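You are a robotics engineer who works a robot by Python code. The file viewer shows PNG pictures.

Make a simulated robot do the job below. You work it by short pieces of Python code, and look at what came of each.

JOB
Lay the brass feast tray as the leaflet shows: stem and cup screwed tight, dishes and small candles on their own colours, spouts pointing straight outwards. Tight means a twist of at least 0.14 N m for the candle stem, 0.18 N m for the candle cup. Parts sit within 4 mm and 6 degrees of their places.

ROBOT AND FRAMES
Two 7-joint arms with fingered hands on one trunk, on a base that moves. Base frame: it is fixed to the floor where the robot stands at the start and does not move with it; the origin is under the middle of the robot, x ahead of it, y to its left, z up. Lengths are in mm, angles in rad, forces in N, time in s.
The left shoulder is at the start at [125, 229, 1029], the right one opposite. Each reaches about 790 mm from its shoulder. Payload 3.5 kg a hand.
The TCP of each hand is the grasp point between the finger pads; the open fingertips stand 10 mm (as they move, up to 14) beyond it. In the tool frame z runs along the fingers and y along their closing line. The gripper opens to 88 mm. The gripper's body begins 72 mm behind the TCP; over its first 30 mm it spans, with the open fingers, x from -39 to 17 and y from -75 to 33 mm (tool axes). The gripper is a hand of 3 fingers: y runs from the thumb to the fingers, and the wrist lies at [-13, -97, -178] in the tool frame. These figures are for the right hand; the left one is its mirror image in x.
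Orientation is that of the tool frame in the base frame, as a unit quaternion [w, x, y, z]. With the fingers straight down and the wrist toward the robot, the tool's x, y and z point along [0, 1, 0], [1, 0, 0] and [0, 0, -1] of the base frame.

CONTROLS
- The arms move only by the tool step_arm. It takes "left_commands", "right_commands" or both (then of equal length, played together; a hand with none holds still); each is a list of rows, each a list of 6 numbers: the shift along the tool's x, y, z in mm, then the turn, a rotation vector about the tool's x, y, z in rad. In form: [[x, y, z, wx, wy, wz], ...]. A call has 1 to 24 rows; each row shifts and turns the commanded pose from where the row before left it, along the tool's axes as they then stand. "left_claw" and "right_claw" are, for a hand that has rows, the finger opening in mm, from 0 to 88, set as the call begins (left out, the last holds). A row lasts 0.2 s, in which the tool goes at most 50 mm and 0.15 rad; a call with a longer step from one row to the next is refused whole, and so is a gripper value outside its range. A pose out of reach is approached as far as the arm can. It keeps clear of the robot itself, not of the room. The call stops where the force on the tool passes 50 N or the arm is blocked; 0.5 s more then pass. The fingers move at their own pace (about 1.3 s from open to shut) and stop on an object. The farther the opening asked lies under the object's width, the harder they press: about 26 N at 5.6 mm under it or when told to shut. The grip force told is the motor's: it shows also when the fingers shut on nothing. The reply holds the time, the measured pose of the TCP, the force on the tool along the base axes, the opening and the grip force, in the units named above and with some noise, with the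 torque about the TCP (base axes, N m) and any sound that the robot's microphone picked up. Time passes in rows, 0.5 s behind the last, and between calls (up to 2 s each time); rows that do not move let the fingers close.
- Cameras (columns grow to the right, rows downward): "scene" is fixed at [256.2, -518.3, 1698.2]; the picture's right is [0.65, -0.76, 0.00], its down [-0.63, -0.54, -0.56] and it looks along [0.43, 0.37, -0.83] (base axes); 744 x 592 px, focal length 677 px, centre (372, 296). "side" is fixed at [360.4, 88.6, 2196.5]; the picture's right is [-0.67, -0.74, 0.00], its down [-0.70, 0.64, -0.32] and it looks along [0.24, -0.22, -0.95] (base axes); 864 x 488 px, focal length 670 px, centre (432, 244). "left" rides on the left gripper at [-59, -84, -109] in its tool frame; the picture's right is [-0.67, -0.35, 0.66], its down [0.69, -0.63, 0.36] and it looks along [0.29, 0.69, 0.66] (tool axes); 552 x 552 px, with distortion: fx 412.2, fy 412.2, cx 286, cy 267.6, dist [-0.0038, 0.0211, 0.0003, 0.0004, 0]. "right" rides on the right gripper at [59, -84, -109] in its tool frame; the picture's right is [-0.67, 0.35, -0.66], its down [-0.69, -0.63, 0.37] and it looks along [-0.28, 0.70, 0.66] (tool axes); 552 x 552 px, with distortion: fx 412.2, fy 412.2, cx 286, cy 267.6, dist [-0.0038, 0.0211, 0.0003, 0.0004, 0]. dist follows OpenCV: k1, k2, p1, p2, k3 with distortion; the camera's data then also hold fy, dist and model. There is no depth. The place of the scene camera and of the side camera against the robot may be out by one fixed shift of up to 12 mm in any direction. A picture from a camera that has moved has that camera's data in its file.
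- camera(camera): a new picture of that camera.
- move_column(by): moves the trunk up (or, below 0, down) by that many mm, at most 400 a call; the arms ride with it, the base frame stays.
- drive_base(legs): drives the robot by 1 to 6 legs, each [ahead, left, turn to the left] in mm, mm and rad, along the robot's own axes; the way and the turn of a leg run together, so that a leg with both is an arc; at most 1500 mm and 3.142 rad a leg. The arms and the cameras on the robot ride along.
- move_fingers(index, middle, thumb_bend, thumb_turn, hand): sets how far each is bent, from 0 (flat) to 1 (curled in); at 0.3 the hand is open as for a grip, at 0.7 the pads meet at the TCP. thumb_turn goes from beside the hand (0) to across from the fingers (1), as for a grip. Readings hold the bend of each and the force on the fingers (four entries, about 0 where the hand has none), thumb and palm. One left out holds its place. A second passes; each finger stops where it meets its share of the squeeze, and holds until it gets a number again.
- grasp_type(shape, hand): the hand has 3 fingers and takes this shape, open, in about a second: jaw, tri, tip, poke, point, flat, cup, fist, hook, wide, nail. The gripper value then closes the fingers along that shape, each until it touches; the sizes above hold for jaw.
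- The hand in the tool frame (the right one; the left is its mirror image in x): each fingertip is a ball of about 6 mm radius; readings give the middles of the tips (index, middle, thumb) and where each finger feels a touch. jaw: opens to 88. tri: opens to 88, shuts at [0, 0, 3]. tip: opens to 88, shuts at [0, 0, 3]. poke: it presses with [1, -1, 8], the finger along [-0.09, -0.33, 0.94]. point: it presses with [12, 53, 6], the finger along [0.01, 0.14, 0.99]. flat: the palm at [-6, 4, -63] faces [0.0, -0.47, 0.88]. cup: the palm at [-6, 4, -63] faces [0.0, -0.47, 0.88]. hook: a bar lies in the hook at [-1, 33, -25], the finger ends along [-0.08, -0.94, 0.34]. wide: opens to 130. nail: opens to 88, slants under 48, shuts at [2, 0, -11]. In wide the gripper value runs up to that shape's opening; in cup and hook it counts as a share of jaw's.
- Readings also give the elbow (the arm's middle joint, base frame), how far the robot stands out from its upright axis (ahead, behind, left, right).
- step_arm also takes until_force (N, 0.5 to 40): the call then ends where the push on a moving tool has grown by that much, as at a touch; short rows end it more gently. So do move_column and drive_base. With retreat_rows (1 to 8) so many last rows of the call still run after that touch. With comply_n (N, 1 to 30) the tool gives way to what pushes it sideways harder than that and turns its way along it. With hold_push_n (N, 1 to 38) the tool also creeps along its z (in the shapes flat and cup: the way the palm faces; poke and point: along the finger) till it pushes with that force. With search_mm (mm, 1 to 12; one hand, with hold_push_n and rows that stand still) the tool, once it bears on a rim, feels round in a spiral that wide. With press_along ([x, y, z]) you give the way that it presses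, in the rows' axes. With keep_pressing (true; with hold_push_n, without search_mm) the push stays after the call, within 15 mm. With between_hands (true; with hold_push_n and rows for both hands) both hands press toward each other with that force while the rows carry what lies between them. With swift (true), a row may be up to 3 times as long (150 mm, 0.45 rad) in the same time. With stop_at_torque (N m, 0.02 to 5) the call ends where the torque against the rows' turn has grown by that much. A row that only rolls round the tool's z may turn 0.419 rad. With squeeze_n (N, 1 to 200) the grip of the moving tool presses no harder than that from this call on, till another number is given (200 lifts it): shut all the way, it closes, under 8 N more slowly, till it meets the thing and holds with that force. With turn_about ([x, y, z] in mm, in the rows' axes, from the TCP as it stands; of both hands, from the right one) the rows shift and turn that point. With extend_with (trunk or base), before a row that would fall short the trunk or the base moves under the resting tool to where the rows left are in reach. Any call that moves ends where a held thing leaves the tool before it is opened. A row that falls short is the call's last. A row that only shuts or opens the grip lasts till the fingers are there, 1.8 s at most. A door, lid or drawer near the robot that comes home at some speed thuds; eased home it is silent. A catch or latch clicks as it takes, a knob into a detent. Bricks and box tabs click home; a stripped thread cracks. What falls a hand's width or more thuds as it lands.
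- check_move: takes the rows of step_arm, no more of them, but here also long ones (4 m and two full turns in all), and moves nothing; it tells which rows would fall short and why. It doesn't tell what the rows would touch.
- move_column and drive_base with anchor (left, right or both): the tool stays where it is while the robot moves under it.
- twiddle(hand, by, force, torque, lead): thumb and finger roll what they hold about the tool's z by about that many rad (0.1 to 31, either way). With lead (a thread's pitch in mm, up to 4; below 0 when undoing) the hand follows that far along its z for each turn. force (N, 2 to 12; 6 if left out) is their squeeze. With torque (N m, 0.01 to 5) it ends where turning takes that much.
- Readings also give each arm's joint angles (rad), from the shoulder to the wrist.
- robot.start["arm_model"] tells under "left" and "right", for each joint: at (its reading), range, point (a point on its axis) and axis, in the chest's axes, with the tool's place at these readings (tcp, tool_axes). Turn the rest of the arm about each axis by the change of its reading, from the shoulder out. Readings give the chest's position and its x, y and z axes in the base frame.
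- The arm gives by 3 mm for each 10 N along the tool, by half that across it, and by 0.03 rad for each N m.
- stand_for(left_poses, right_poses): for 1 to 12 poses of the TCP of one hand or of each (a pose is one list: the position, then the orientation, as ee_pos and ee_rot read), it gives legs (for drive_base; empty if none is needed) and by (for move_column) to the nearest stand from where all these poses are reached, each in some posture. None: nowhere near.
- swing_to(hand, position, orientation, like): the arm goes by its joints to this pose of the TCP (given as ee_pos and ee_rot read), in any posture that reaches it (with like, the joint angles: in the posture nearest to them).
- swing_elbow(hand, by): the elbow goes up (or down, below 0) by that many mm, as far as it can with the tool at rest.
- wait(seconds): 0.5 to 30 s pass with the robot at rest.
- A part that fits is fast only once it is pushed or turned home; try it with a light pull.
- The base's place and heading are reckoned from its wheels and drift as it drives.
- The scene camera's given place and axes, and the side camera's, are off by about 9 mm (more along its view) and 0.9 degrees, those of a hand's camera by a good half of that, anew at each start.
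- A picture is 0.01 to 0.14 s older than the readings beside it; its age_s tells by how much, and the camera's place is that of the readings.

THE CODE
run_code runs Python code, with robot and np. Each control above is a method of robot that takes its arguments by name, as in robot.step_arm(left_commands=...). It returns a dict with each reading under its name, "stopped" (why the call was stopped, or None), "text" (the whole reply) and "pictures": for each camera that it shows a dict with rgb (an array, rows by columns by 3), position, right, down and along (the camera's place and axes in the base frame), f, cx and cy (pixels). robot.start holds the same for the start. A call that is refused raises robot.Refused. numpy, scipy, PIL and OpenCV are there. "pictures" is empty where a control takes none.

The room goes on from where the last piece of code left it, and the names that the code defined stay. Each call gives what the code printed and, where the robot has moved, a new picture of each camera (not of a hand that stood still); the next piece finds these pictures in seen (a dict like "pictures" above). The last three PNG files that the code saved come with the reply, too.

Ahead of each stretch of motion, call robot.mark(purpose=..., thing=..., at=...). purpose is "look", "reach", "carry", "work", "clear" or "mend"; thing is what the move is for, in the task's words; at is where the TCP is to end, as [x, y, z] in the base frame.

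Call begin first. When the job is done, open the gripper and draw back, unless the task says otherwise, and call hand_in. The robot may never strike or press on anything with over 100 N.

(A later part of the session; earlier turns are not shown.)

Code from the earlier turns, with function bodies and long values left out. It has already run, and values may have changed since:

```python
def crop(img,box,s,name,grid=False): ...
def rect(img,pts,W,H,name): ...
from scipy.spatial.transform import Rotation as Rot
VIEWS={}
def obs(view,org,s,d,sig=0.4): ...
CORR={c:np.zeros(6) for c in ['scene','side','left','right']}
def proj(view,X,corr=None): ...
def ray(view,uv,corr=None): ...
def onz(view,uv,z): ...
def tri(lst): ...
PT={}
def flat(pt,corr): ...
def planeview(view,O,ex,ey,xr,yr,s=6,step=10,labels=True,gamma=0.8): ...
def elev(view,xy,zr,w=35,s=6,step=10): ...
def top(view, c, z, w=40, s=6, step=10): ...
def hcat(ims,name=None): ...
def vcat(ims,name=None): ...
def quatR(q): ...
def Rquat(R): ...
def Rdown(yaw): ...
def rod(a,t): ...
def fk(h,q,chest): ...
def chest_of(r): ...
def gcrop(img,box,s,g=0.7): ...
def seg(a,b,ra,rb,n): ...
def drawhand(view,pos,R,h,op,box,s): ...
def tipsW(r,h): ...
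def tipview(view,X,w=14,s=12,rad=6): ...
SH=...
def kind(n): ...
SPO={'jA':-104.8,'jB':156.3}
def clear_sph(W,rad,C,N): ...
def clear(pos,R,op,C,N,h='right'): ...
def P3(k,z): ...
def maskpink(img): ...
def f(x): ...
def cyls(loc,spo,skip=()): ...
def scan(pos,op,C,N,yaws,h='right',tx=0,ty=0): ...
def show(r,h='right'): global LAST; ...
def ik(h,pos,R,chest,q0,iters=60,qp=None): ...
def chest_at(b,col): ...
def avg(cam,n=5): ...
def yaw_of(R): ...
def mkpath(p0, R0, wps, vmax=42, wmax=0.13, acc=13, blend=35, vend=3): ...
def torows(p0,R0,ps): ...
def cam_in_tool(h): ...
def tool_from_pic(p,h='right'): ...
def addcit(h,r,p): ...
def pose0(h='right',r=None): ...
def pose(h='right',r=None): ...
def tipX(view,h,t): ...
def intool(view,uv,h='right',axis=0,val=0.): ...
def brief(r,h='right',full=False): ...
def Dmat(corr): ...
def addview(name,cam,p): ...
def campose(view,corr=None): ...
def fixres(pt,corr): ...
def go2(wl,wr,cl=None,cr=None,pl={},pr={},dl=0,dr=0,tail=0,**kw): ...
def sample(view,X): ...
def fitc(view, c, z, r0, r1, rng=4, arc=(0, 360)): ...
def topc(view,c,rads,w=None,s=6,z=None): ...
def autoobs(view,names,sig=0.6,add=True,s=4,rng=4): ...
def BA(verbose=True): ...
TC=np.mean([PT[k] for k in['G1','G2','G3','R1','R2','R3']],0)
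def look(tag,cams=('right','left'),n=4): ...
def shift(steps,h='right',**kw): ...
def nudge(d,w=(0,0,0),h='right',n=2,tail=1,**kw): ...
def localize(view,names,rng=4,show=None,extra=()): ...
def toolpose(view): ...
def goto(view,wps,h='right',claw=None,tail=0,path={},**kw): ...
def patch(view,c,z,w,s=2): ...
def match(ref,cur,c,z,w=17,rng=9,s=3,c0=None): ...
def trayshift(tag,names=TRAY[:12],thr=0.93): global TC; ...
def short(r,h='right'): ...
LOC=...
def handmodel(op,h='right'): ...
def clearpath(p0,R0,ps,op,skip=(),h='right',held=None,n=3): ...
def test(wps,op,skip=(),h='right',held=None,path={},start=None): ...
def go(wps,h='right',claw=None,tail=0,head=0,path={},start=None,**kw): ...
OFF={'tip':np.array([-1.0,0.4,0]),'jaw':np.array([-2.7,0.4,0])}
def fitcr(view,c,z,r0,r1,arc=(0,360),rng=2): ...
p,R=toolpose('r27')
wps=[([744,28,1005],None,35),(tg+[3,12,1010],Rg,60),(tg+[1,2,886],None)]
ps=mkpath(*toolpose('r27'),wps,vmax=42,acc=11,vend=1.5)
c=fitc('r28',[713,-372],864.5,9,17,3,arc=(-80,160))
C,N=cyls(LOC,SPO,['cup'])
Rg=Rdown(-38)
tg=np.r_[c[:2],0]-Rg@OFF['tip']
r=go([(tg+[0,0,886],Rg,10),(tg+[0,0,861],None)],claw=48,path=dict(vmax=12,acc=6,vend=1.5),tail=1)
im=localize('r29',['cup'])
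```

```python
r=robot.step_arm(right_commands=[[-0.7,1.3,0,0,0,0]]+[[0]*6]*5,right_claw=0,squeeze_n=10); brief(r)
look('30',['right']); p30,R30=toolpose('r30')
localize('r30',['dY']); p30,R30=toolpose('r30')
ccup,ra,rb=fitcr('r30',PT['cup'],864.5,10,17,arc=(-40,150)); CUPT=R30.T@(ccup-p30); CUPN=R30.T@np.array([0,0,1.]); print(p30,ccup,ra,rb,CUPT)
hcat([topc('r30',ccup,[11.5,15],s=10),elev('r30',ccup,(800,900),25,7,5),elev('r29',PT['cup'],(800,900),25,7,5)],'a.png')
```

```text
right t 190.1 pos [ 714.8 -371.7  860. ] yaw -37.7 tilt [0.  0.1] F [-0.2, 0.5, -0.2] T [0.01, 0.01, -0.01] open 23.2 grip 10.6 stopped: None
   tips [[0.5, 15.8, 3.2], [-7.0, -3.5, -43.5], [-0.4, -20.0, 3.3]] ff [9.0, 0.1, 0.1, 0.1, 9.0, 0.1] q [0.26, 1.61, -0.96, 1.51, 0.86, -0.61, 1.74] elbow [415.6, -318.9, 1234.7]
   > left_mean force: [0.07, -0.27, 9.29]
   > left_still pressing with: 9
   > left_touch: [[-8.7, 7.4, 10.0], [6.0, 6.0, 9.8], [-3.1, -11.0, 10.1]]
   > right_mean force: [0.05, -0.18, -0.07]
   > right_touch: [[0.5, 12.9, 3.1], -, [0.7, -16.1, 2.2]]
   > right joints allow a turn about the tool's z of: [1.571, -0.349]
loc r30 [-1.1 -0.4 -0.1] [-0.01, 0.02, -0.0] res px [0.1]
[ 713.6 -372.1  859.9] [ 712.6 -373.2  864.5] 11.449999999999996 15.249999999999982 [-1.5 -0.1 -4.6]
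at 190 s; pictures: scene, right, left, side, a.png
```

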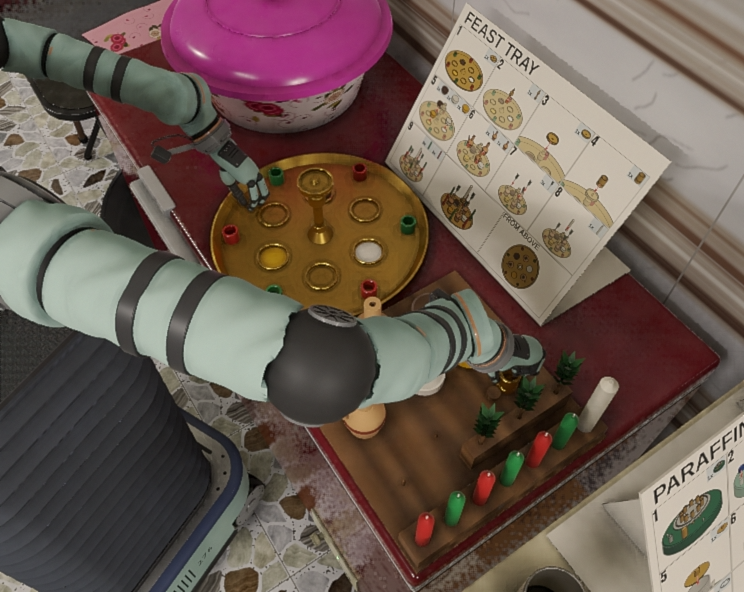

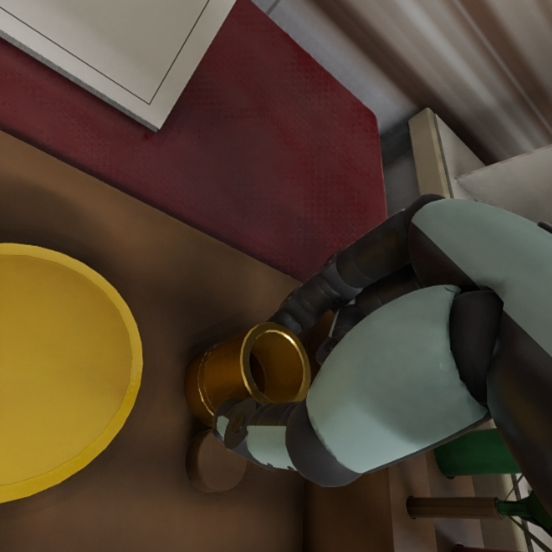

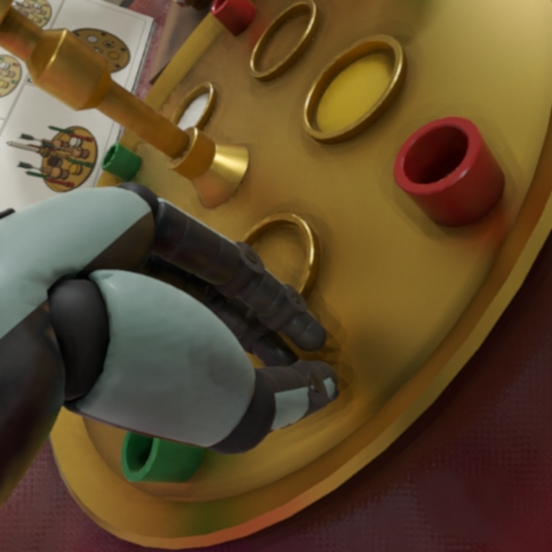

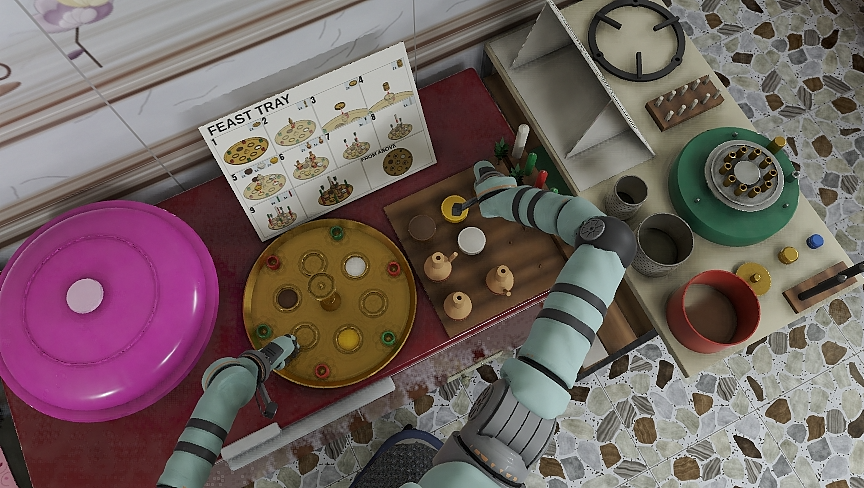

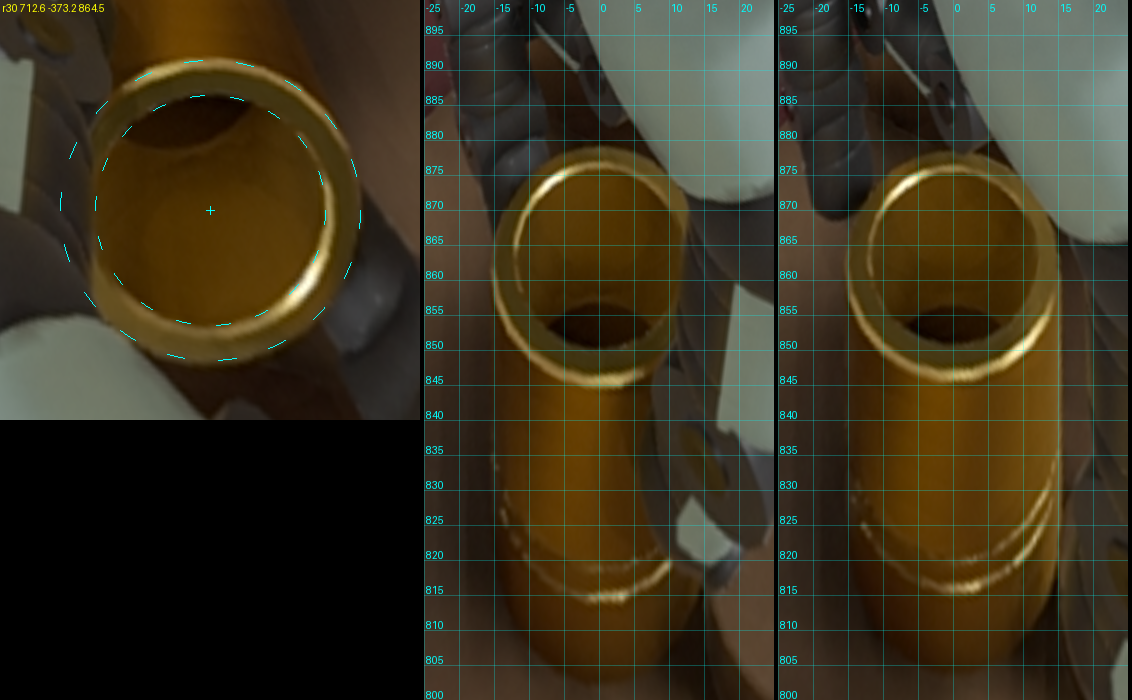

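```python
robot.mark(purpose="carry",thing="candle cup",at=[float(TC[0]),float(TC[1]),980])
Rt=Rdown(35)@Rot.align_vectors([[0,0,-1]],[CUPN])[0].as_matrix(); tg=np.r_[TC[:2],955+22+34.5]-Rt@CUPT
held=np.array([[0,0,z,15] for z in(5,15)])
wps=[([p30[0],p30[1]+6,1005],None,50),(tg+[0,-30,22],Rt,30),(tg,None)]
print(clearpath(p30,R30,mkpath(p30,R30,wps),30,skip=['cup'],held=held))
r=go(wps,start=(p30,R30),path=dict(vmax=38,acc=9,vend=1.5),tail=1)
look('31',['right']); im=localize('r31',['G1','R1','rB','rYB']); p,R=toolpose('r31'); c=p+R@CUPT; print(p,c,R@CUPN*57.3)
c2,ra,rb=fitcr('r31',c,c[2],10,17,arc=(33,223)); print(c2,ra,rb)
hcat([topc('r31',c,[11.5,15],s=10),elev('r31',TC,(900,1030),32,8,5),im],'a.png')
```

```text
(np.float64(11.2), 's3', 'sph37', 'row', 0)
right t 194.5 pos [ 744.2   29.1 1008.3] yaw 34.8 tilt [0.1 0. ] F [-0.5, 1.3, -0.7] T [0.0, -0.01, 0.01] open 21.3 grip 9.8 stopped: None
   tips [[1.9, 15.6, 3.6], [-6.7, -2.1, -48.8], [0.3, -19.7, 2.8]] ff [9.8, 0.1, 0.0, 0.1, 9.8, 0.0] q [0.77, 1.36, -0.82, 2.1, 1.38, -1.1, 0.88] elbow [507.5, -271.7, 1209.2]
   > left_still pressing with: 9
   > left_touch: [[-8.0, 8.5, 9.8], -, [-1.9, -12.0, 10.4]]
   > right_touch: [[0.2, 12.5, 3.9], -, [0.3, -16.0, 2.7]]
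   > right joints allow a turn about the tool's z of: [1.396, -2.094]
loc r31 [-0.9 -1.   0.3] [-0.03, 0.03, -0.06] res px [0.1 0.6 0.3 0.5]
[ 743.3   28.  1008.5] [ 744.    26.7 1013.2] [-0.1  0.1 57.3]
[ 743.9   27.1 1013.2] 11.549999999999995 15.449999999999982
at 195 s; pictures: scene, right, side, a.png
```

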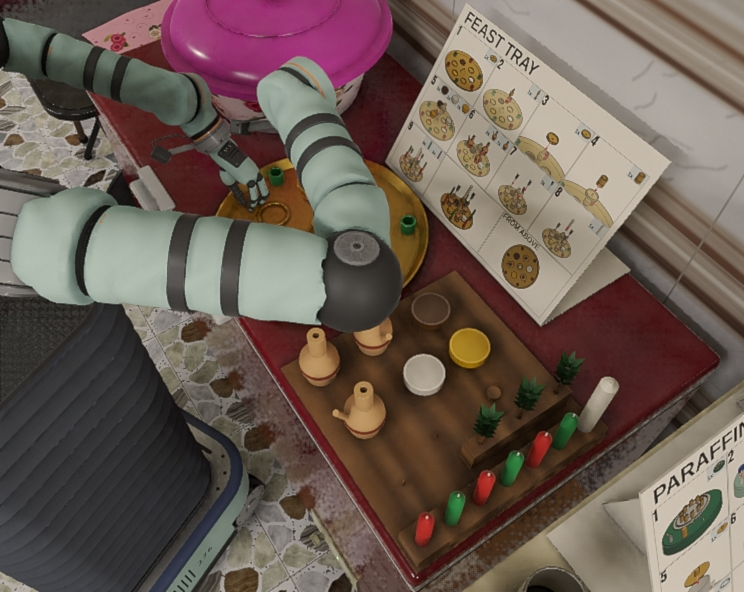

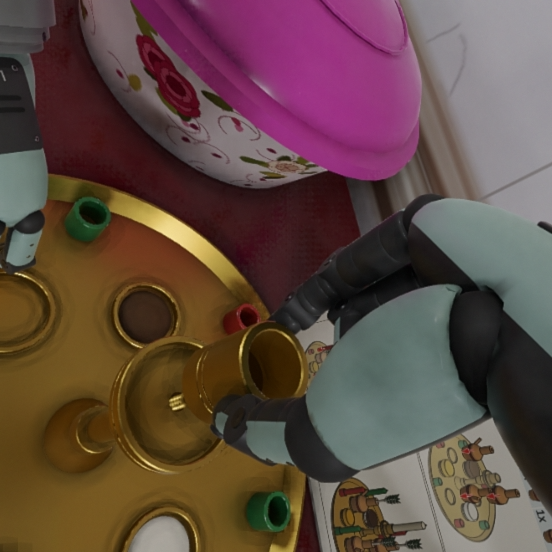

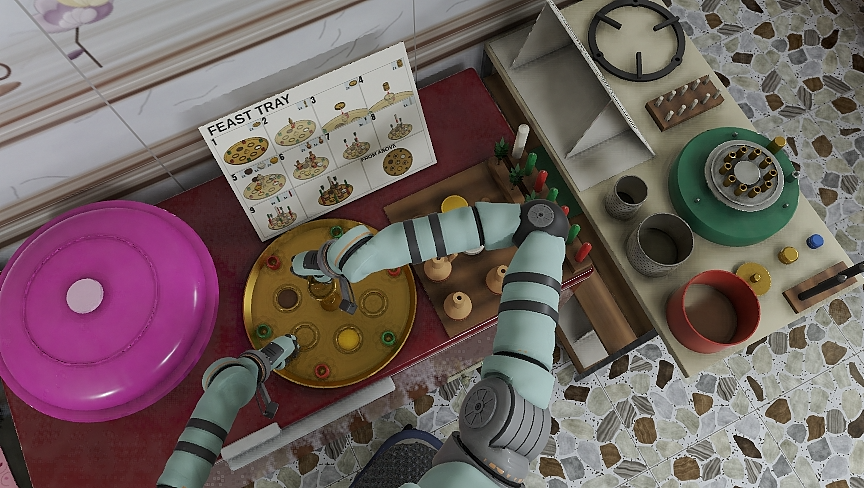

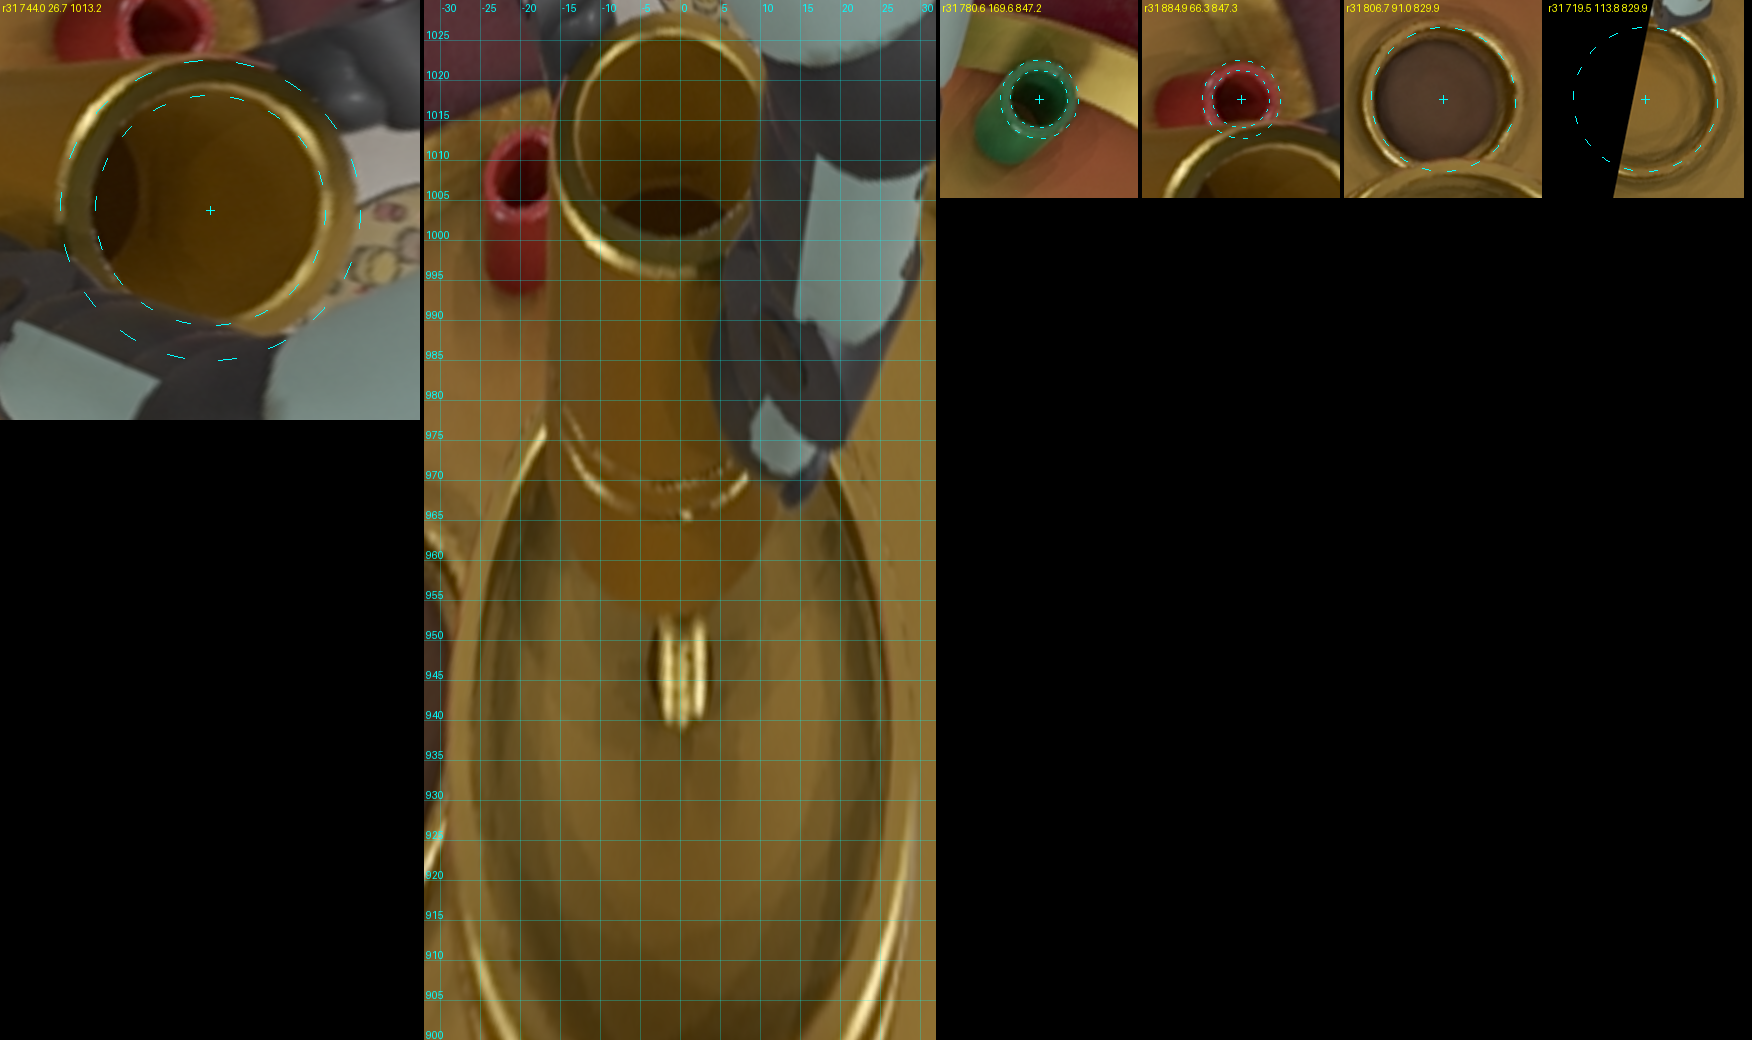

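```python
r=go([(p+[-1.4,-1.3,-8],None,4),(p+[-1.4,-1.3,-20],None)],start=(p,R),path=dict(vmax=6,acc=4,vend=1.5),tail=1)
look('32',['right']); im=localize('r32',['G1','R1','rYB']); p,R=toolpose('r32'); c=p+R@CUPT; print(p,c,R@CUPN*57.3)
c2,ra,rb=fitcr('r32',c,c[2],10,17,arc=(33,223)); print(c2,ra,rb)
print('pan',fitcr('r32',TC,950.3,23,31,arc=(80,280)),fitcr('r31',TC,950.3,23,31,arc=(60,290)))
hcat([topc('r32',c,[11.5,15],s=10),elev('r32',TC,(890,1010),32,8,5),im],'a.png')
```

```text
right t 196.2 pos [741.7  27.6 987.5] yaw 34.8 tilt [ 0. -0.] F [0.4, -0.3, -0.7] T [0.01, 0.01, -0.01] open 21.3 grip 9.6 stopped: None
   tips [[1.9, 15.6, 3.6], [-6.7, -2.1, -48.8], [0.3, -19.7, 2.8]] ff [9.8, 0.1, 0.1, 0.0, 9.8, 0.0] q [0.73, 1.34, -0.83, 2.09, 1.32, -1.07, 0.87] elbow [503.9, -270.5, 1197.9]
   > left_still pressing with: 9
   > left_touch: [[-7.8, 7.8, 9.7], -, [-3.2, -11.0, 9.8]]
   > right_touch: [[-1.0, 13.2, 3.9], -, [0.7, -15.6, 2.9]]
   > right joints allow a turn about the tool's z of: [1.396, -4.712]
loc r32 [-0.2 -0.2  0.5] [0.0, -0.01, -0.04] res px [0.3 0.3 0.4]
[741.5  27.2 988. ] [742.3  26.  992.7] [-0.1  0.1 57.3]
[742.1  26.4 992.7] 11.549999999999995 15.449999999999982
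pan (array([743.7,  26.2, 950.3]), np.float64(27.650000000000066), np.float64(28.55000000000008)) (array([743.1,  26. , 950.3]), np.float64(25.350000000000033), np.float64(28.250000000000075))
at 196 s; pictures: scene, right, side, a.png
```

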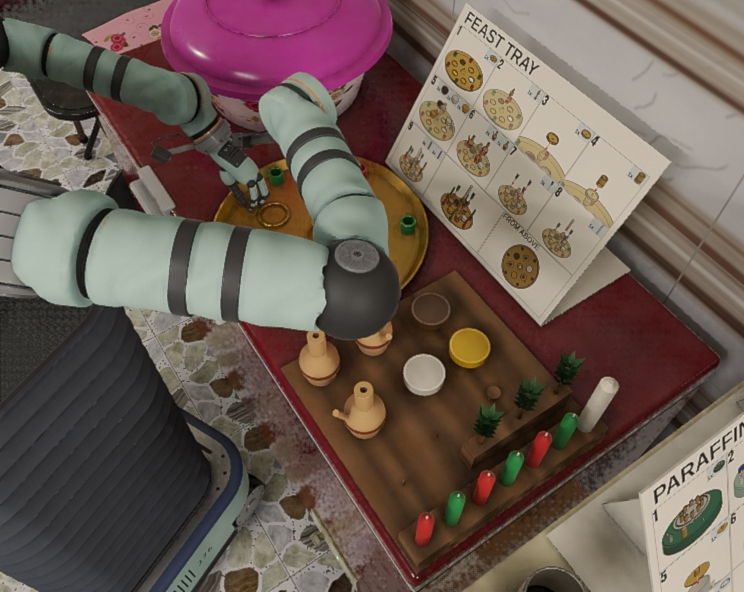

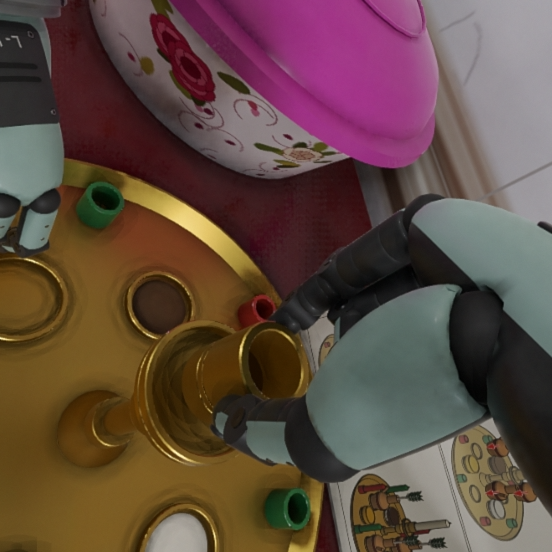

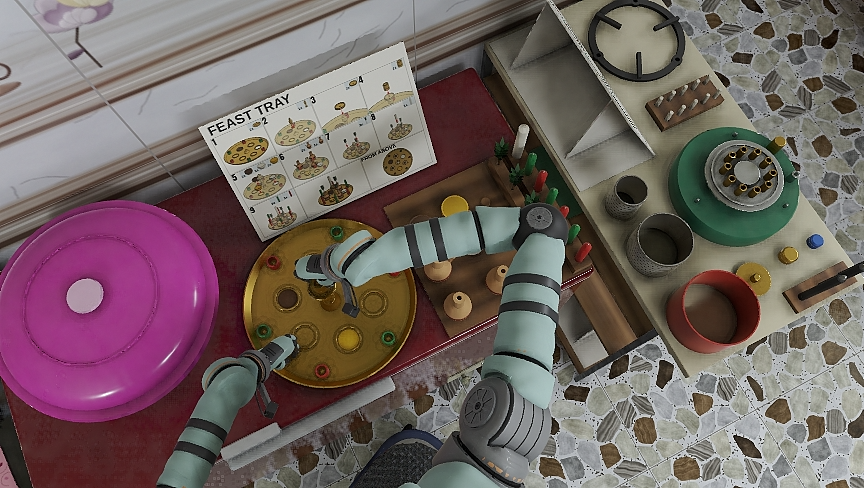

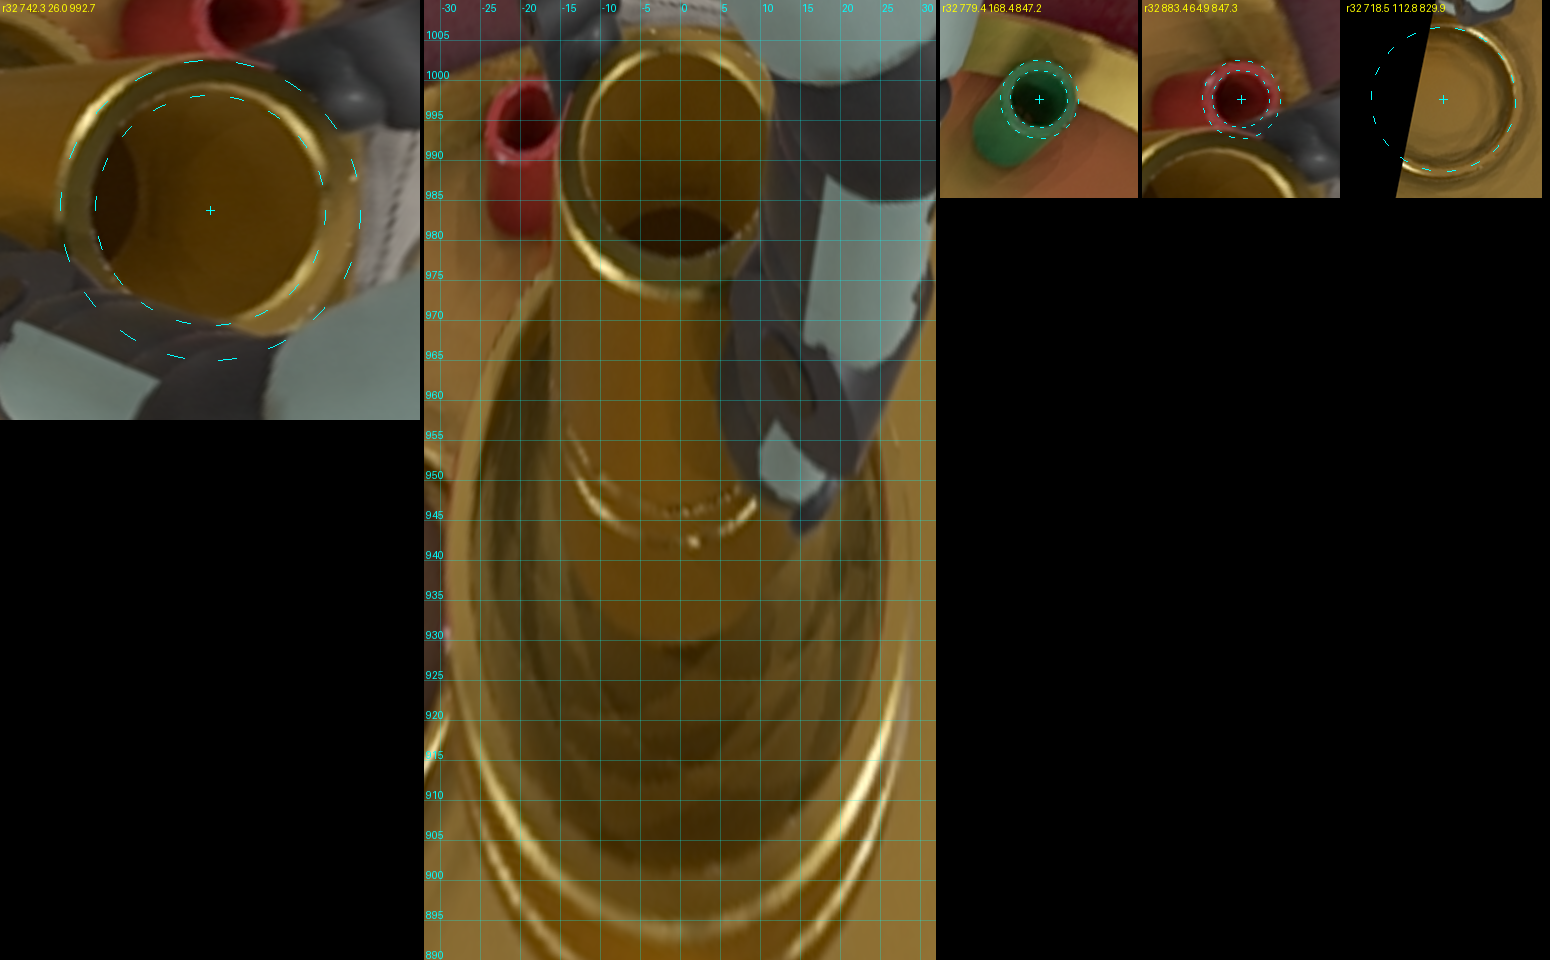

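```python
r=shift([[0.5,-0.4,-0.7]]+[[0,0,-1.3]]*12,until_force=3)
look('33',['right']); im=localize('r33',['G1','R1','rYB']); p,R=toolpose('r33'); c=p+R@CUPT; print(p,c)
c2,ra,rb=fitcr('r33',c,c[2],10,17,arc=(33,223)); print(c2,ra,rb)
hcat([topc('r33',c,[11.5,15],s=10),elev('r33',TC,(890,1010),32,7,5)],'a.png')
```

```text
right t 197.7 pos [742.4  26.6 985.2] yaw 34.8 tilt [-0.1 -0. ] F [0.4, 0.8, 0.5] T [-0.01, 0.02, 0.01] open 21.3 grip 10.4 stopped: stopped in row 5 (right hand): the force on the tool changed by as much as was asked; the commanded pose now lies on the row's line, as far along as the tool got
   tips [[0.7, 15.4, 2.6], [-6.7, -2.1, -48.8], [0.3, -19.7, 2.8]] ff [9.8, 0.0, 0.0, 0.0, 9.9, 0.0] q [0.72, 1.34, -0.83, 2.09, 1.31, -1.06, 0.87] elbow [506.0, -273.6, 1197.6]
   > left_still pressing with: 9
   > left_touch: [[-7.4, 7.4, 10.1], -, [-3.6, -11.2, 10.3]]
   > right_touch: [[-0.6, 12.8, 4.7], -, [0.6, -16.2, 3.6]]
   > right joints allow a turn about the tool's z of: [1.396, -4.712]
   > stopped in row 5 (right hand): the force on the tool changed by as much as was asked; the commanded pose now lies on the row's line, as far along as the tool got
loc r33 [-0.   0.   0.2] [-0.0, -0.01, -0.01] res px [0.4 0.4 0.2]
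[742.4  26.7 985.5] [743.1  25.4 990.1]
[743.   25.9 990.1] 11.549999999999995 15.349999999999982
at 198 s; pictures: scene, side, a.png
```

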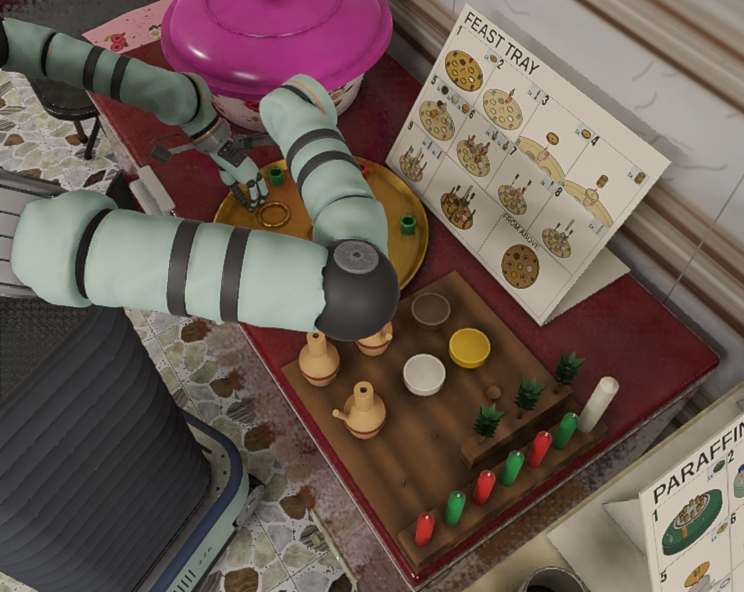

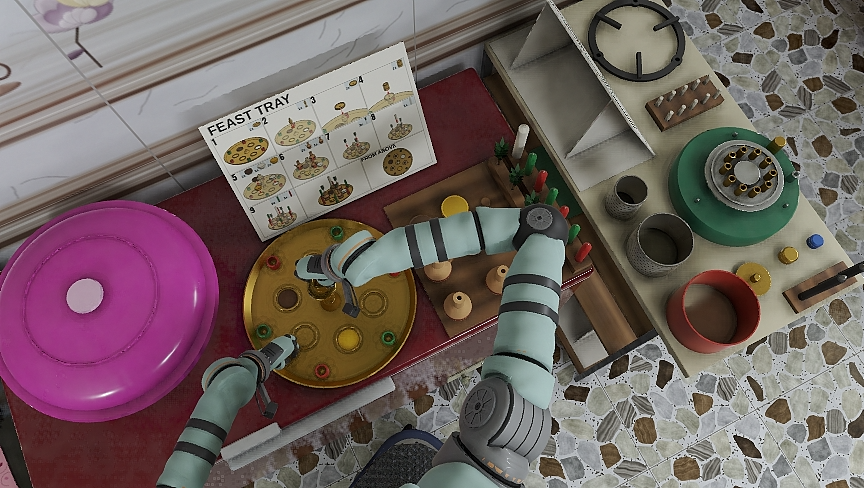

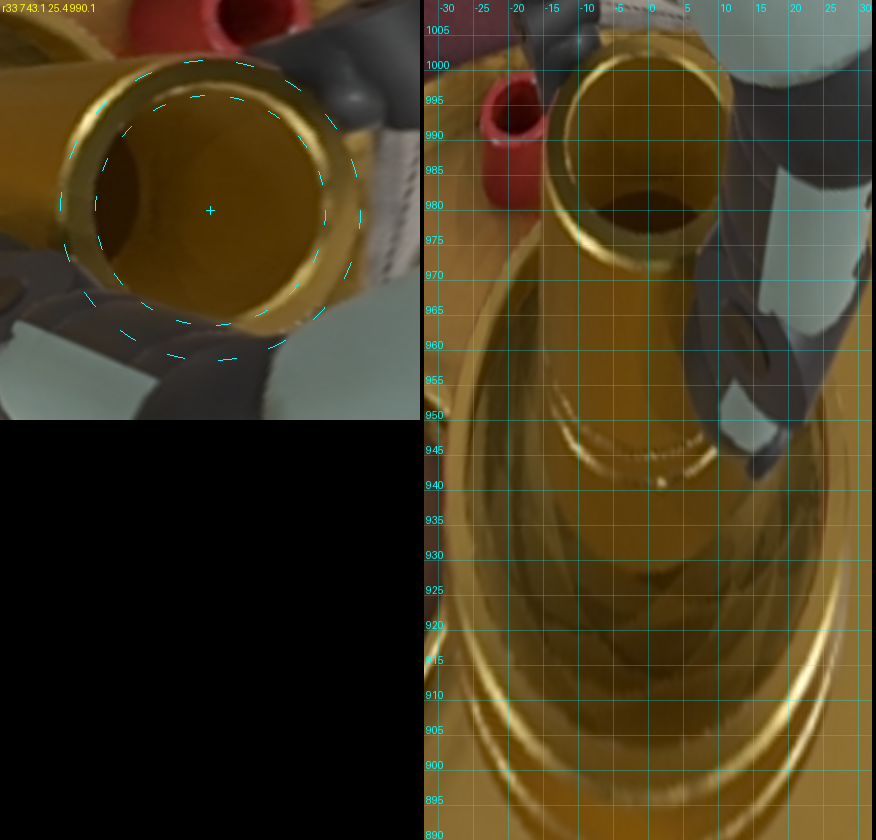

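```python
def circle(rad=1.3,n=16,turns=1.5,a0=180,push=2,h='right',tail=4,**kw):
    pts=[np.zeros(3)]
    for i in range(1,n+1):
        a=np.radians(a0)+2*np.pi*turns*max(i-2,0)/(n-2); rr=rad*min(i/3,1); pts.append(np.array([rr*np.cos(a),rr*np.sin(a),0]))
    pts+= [pts[-1]/2,np.zeros(3)]+[np.zeros(3)]*tail
    return shift(list(np.diff(pts,axis=0)),h,hold_push_n=push,**kw)
r=circle()
look('34',['right']); im=localize('r34',['G1','R1','rYB']); p,R=toolpose('r34'); c=p+R@CUPT; print(p,c)
c2,ra,rb=fitcr('r34',c,c[2],10,17,arc=(33,223)); print(c2,ra,rb)
hcat([topc('r34',c,[11.5,15],s=10),elev('r34',TC,(890,1010),32,7,5)],'a.png')
```

```text
right t 202.3 pos [742.3  27.1 977.7] yaw 34.8 tilt [0.1 0. ] F [1.2, 1.0, 0.1] T [0.02, -0.03, -0.01] open 22.9 grip 10.2 stopped: None
   tips [[-0.3, 17.6, 4.7], [-6.7, -2.1, -48.8], [1.5, -19.0, 2.7]] ff [11.1, 0.1, 0.0, 0.0, 9.0, 0.0] q [0.71, 1.33, -0.83, 2.08, 1.29, -1.05, 0.87] elbow [502.1, -268.7, 1192.7]
   > left_mean force: [-0.52, -0.56, 9.11]
   > left_still pressing with: 9
   > left_touch: [-, -, [-2.1, -11.4, 10.5]]
   > right_mean force: [1.57, 0.78, -0.43]
   > right_touch: [[-0.5, 14.3, 3.7], -, [0.8, -14.6, 2.6]]
   > right joints allow a turn about the tool's z of: [1.396, -4.712]
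loc r34 [-0.7 -1.3  1.2] [-0.01, -0.01, -0.09] res px [0.3 0.8 0.4]
[741.6  25.7 978.9] [742.4  24.4 983.5]
[743.1  25.3 983.5] 11.649999999999995 15.449999999999982
at 202 s; pictures: scene, right, side, a.png
```

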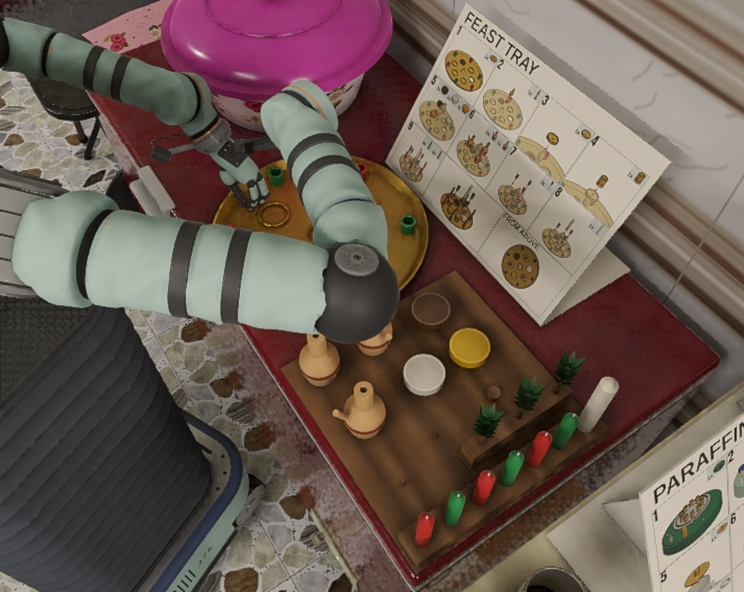

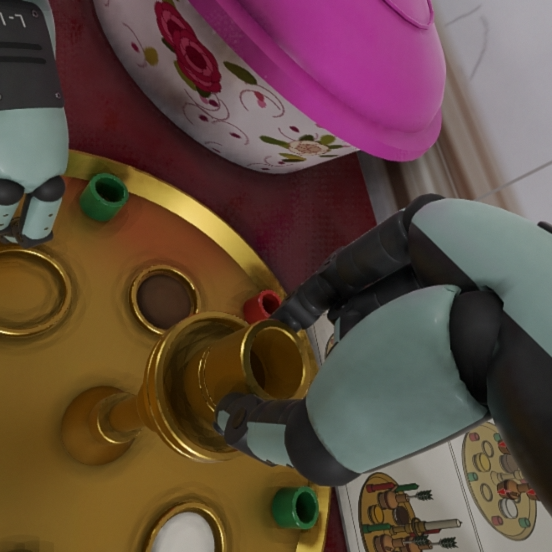

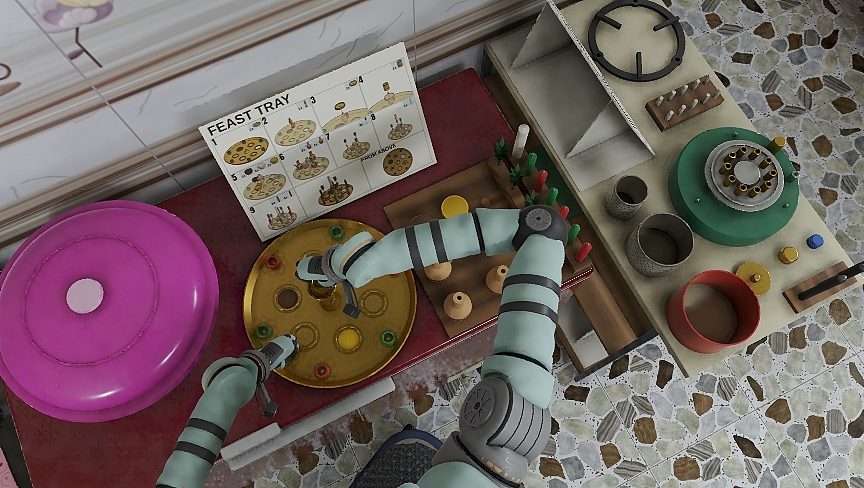

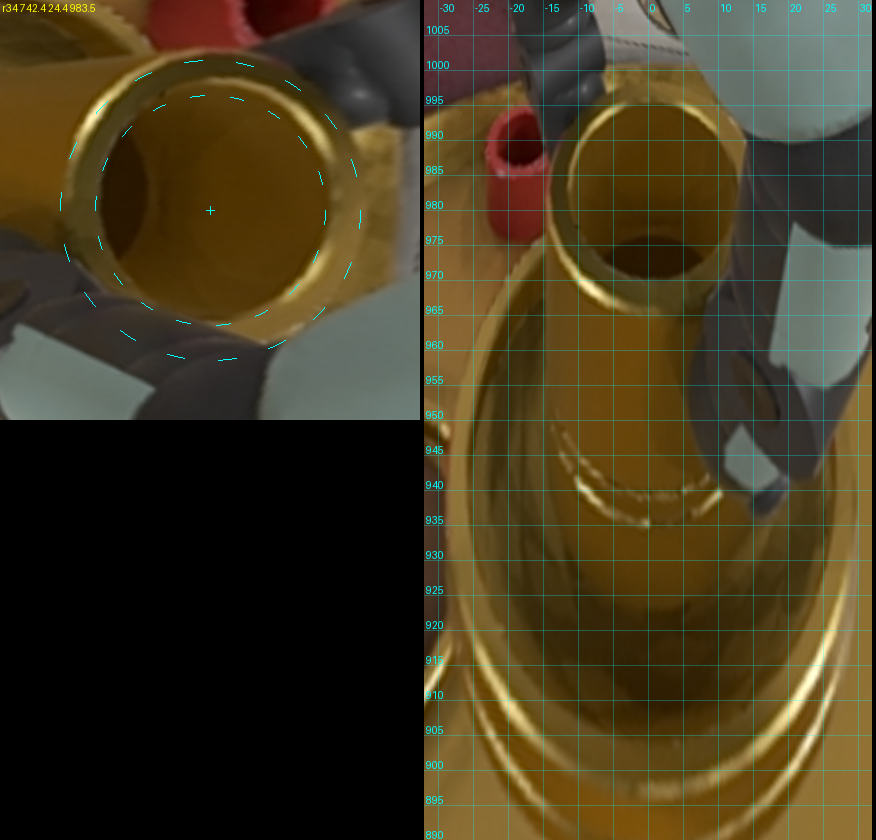

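```python
robot.mark(purpose="work",thing="candle cup",at=[742,26,975])
r=robot.twiddle(hand='right',by=22,force=7,torque=0.07,lead=1.0); brief(r)
look('35',['right']); im=localize('r35',['G1','R1','rYB']); p,R=toolpose('r35'); print(p)
hcat([elev('r34',TC,(890,1010),32,7,5),elev('r35',TC,(890,1010),32,7,5)],'a.png')
```

```text
right t 244.2 pos [741.7  26.6 976.6] yaw 34.8 tilt [ 0. -0.] F [0.1, 0.1, -0.7] T [-0.01, 0.03, 0.0] open 30.5 grip 0.1 stopped: the twist at the wrist rose to the torque asked for
   tips [[0.3, 21.7, 3.7], [-7.0, -2.6, -41.7], [1.6, -23.8, 2.5]] ff [0.0, 0.0, 0.0, 0.0, 0.0, 0.0] q [0.71, 1.32, -0.83, 2.08, 1.28, -1.05, 0.87] elbow [504.8, -271.0, 1196.7]
   > left_still pressing with: 9
   > left_touch: [[-7.8, 7.2, 9.8], -, [-1.8, -11.3, 9.5]]
   > fingers rolled: 15.289
   > strokes: 21
   > stopped: the twist at the wrist rose to the torque asked for
loc r35 [ 0.1 -0.5  0.1] [-0.01, 0.0, -0.08] res px [0.2 0.6 0.4]
[741.8  25.9 976.7]
at 244 s; pictures: scene, right, side, a.png
```

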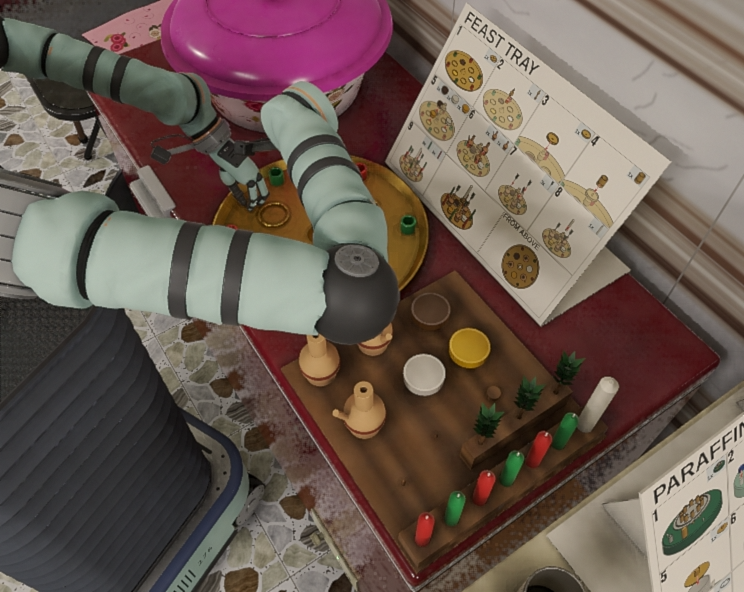

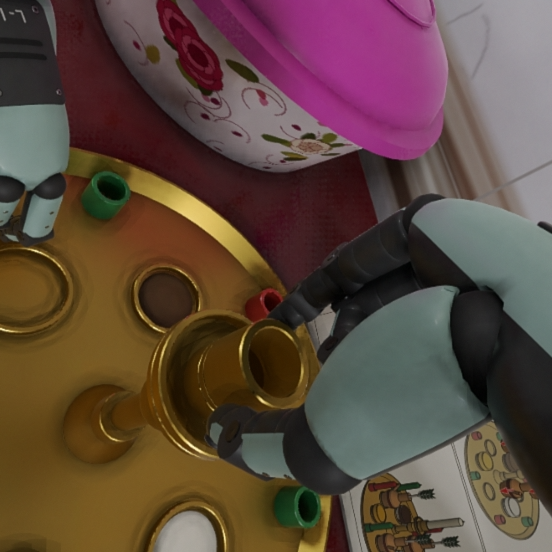

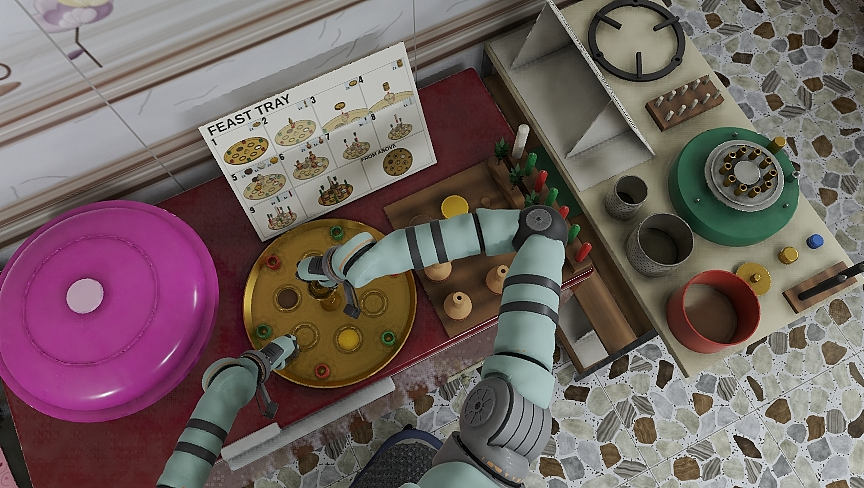

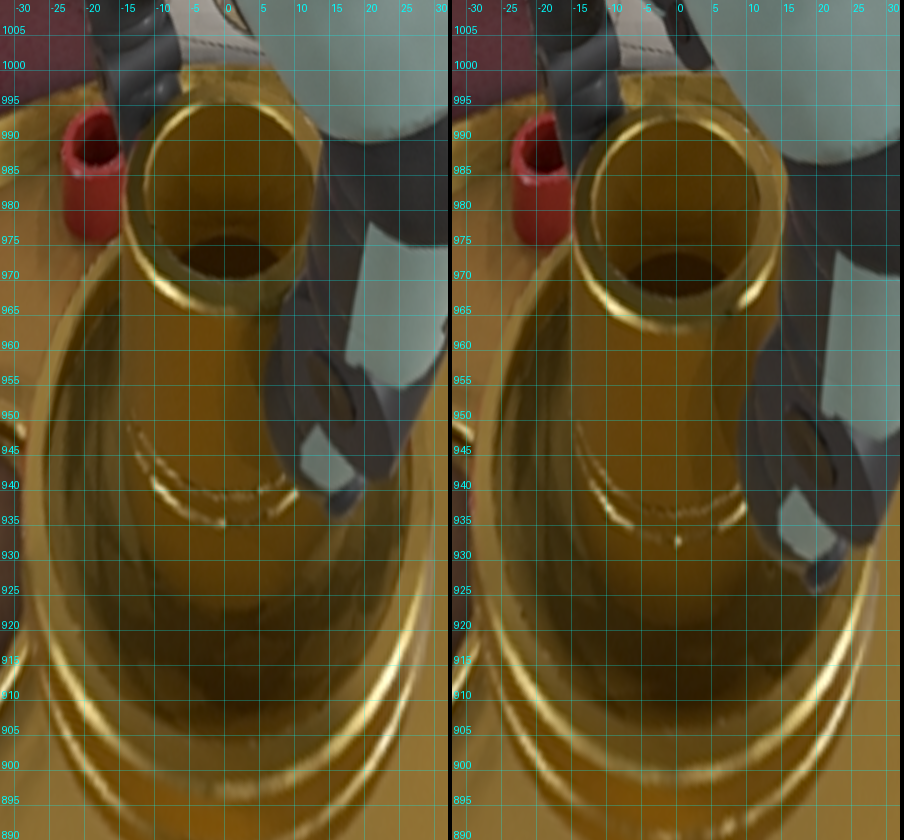

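```python
r=robot.step_arm(right_commands=[[0]*6]*2,right_claw=0,squeeze_n=20); short(r)
for i in range(4):
    r=robot.step_arm(right_commands=[[0,0,0,0,0,0.03]]*(3 if i==0 else 2)); short(r)
    t=np.array(r['right_fingertips'])
    if r['right_wrist_torque'][2]>0.235 or abs(t[2,0]+t[0,0])>4 or np.linalg.norm(r['right_ft_force'][:2])>5 or r['right_opening']<17: break
```

```text
pos [742.9  25.7 975.1] yaw 34.7 F [1.1, -0.9, 0.6] T [-0.03, -0.02, -0.08] open 24.6 grip 20.4 ff [17.7, 0.0, 0.1, 0.1, 17.3, 0.0] 
     tips [[3.6, 18.2, 2.9], [-6.8, -3.1, -44.1], [-0.3, -17.9, 1.4]] ['right_touch: [[2.5, 13.6, 3.0], -, [1.2, -14.7, 2.0]]'] None
pos [741.8  26.4 975.1] yaw 30.0 F [-0.2, -0.7, 0.5] T [-0.01, -0.02, 0.07] open 22.4 grip 19.9 ff [18.9, 0.1, 0.0, 0.1, 19.7, 0.0] 
     tips [[1.2, 17.0, 2.2], [-7.2, -1.6, -48.9], [-1.0, -18.3, 1.8]] ['right_touch: [[1.7, 13.6, 2.8], -, [-0.7, -15.6, 2.3]]'] None
pos [741.7  26.9 975. ] yaw 26.8 F [0.4, 1.6, 1.7] T [0.01, 0.02, 0.2] open 22.2 grip 20.3 ff [19.9, 0.0, 0.0, 0.0, 19.1, 0.1] 
     tips [[-1.0, 16.8, 3.1], [-7.2, -1.6, -48.9], [-2.5, -19.3, 2.3]] ['right_touch: [[-0.2, 13.7, 3.2], -, [-1.1, -15.2, 2.3]]'] None
pos [741.8  26.7 974.9] yaw 23.1 F [-0.9, 0.1, 1.2] T [0.04, 0.0, 0.24] open 22.3 grip 20.0 ff [20.6, 0.1, 0.0, 0.0, 20.5, 0.0] 
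     tips [[1.5, 17.5, 3.2], [-7.2, -1.6, -48.9], [-1.3, -18.0, 2.0]] ['right_touch: [[-0.1, 14.2, 3.0], -, [-0.9, -14.4, 1.2]]'] None
at 248 s; pictures: scene, right, side
```

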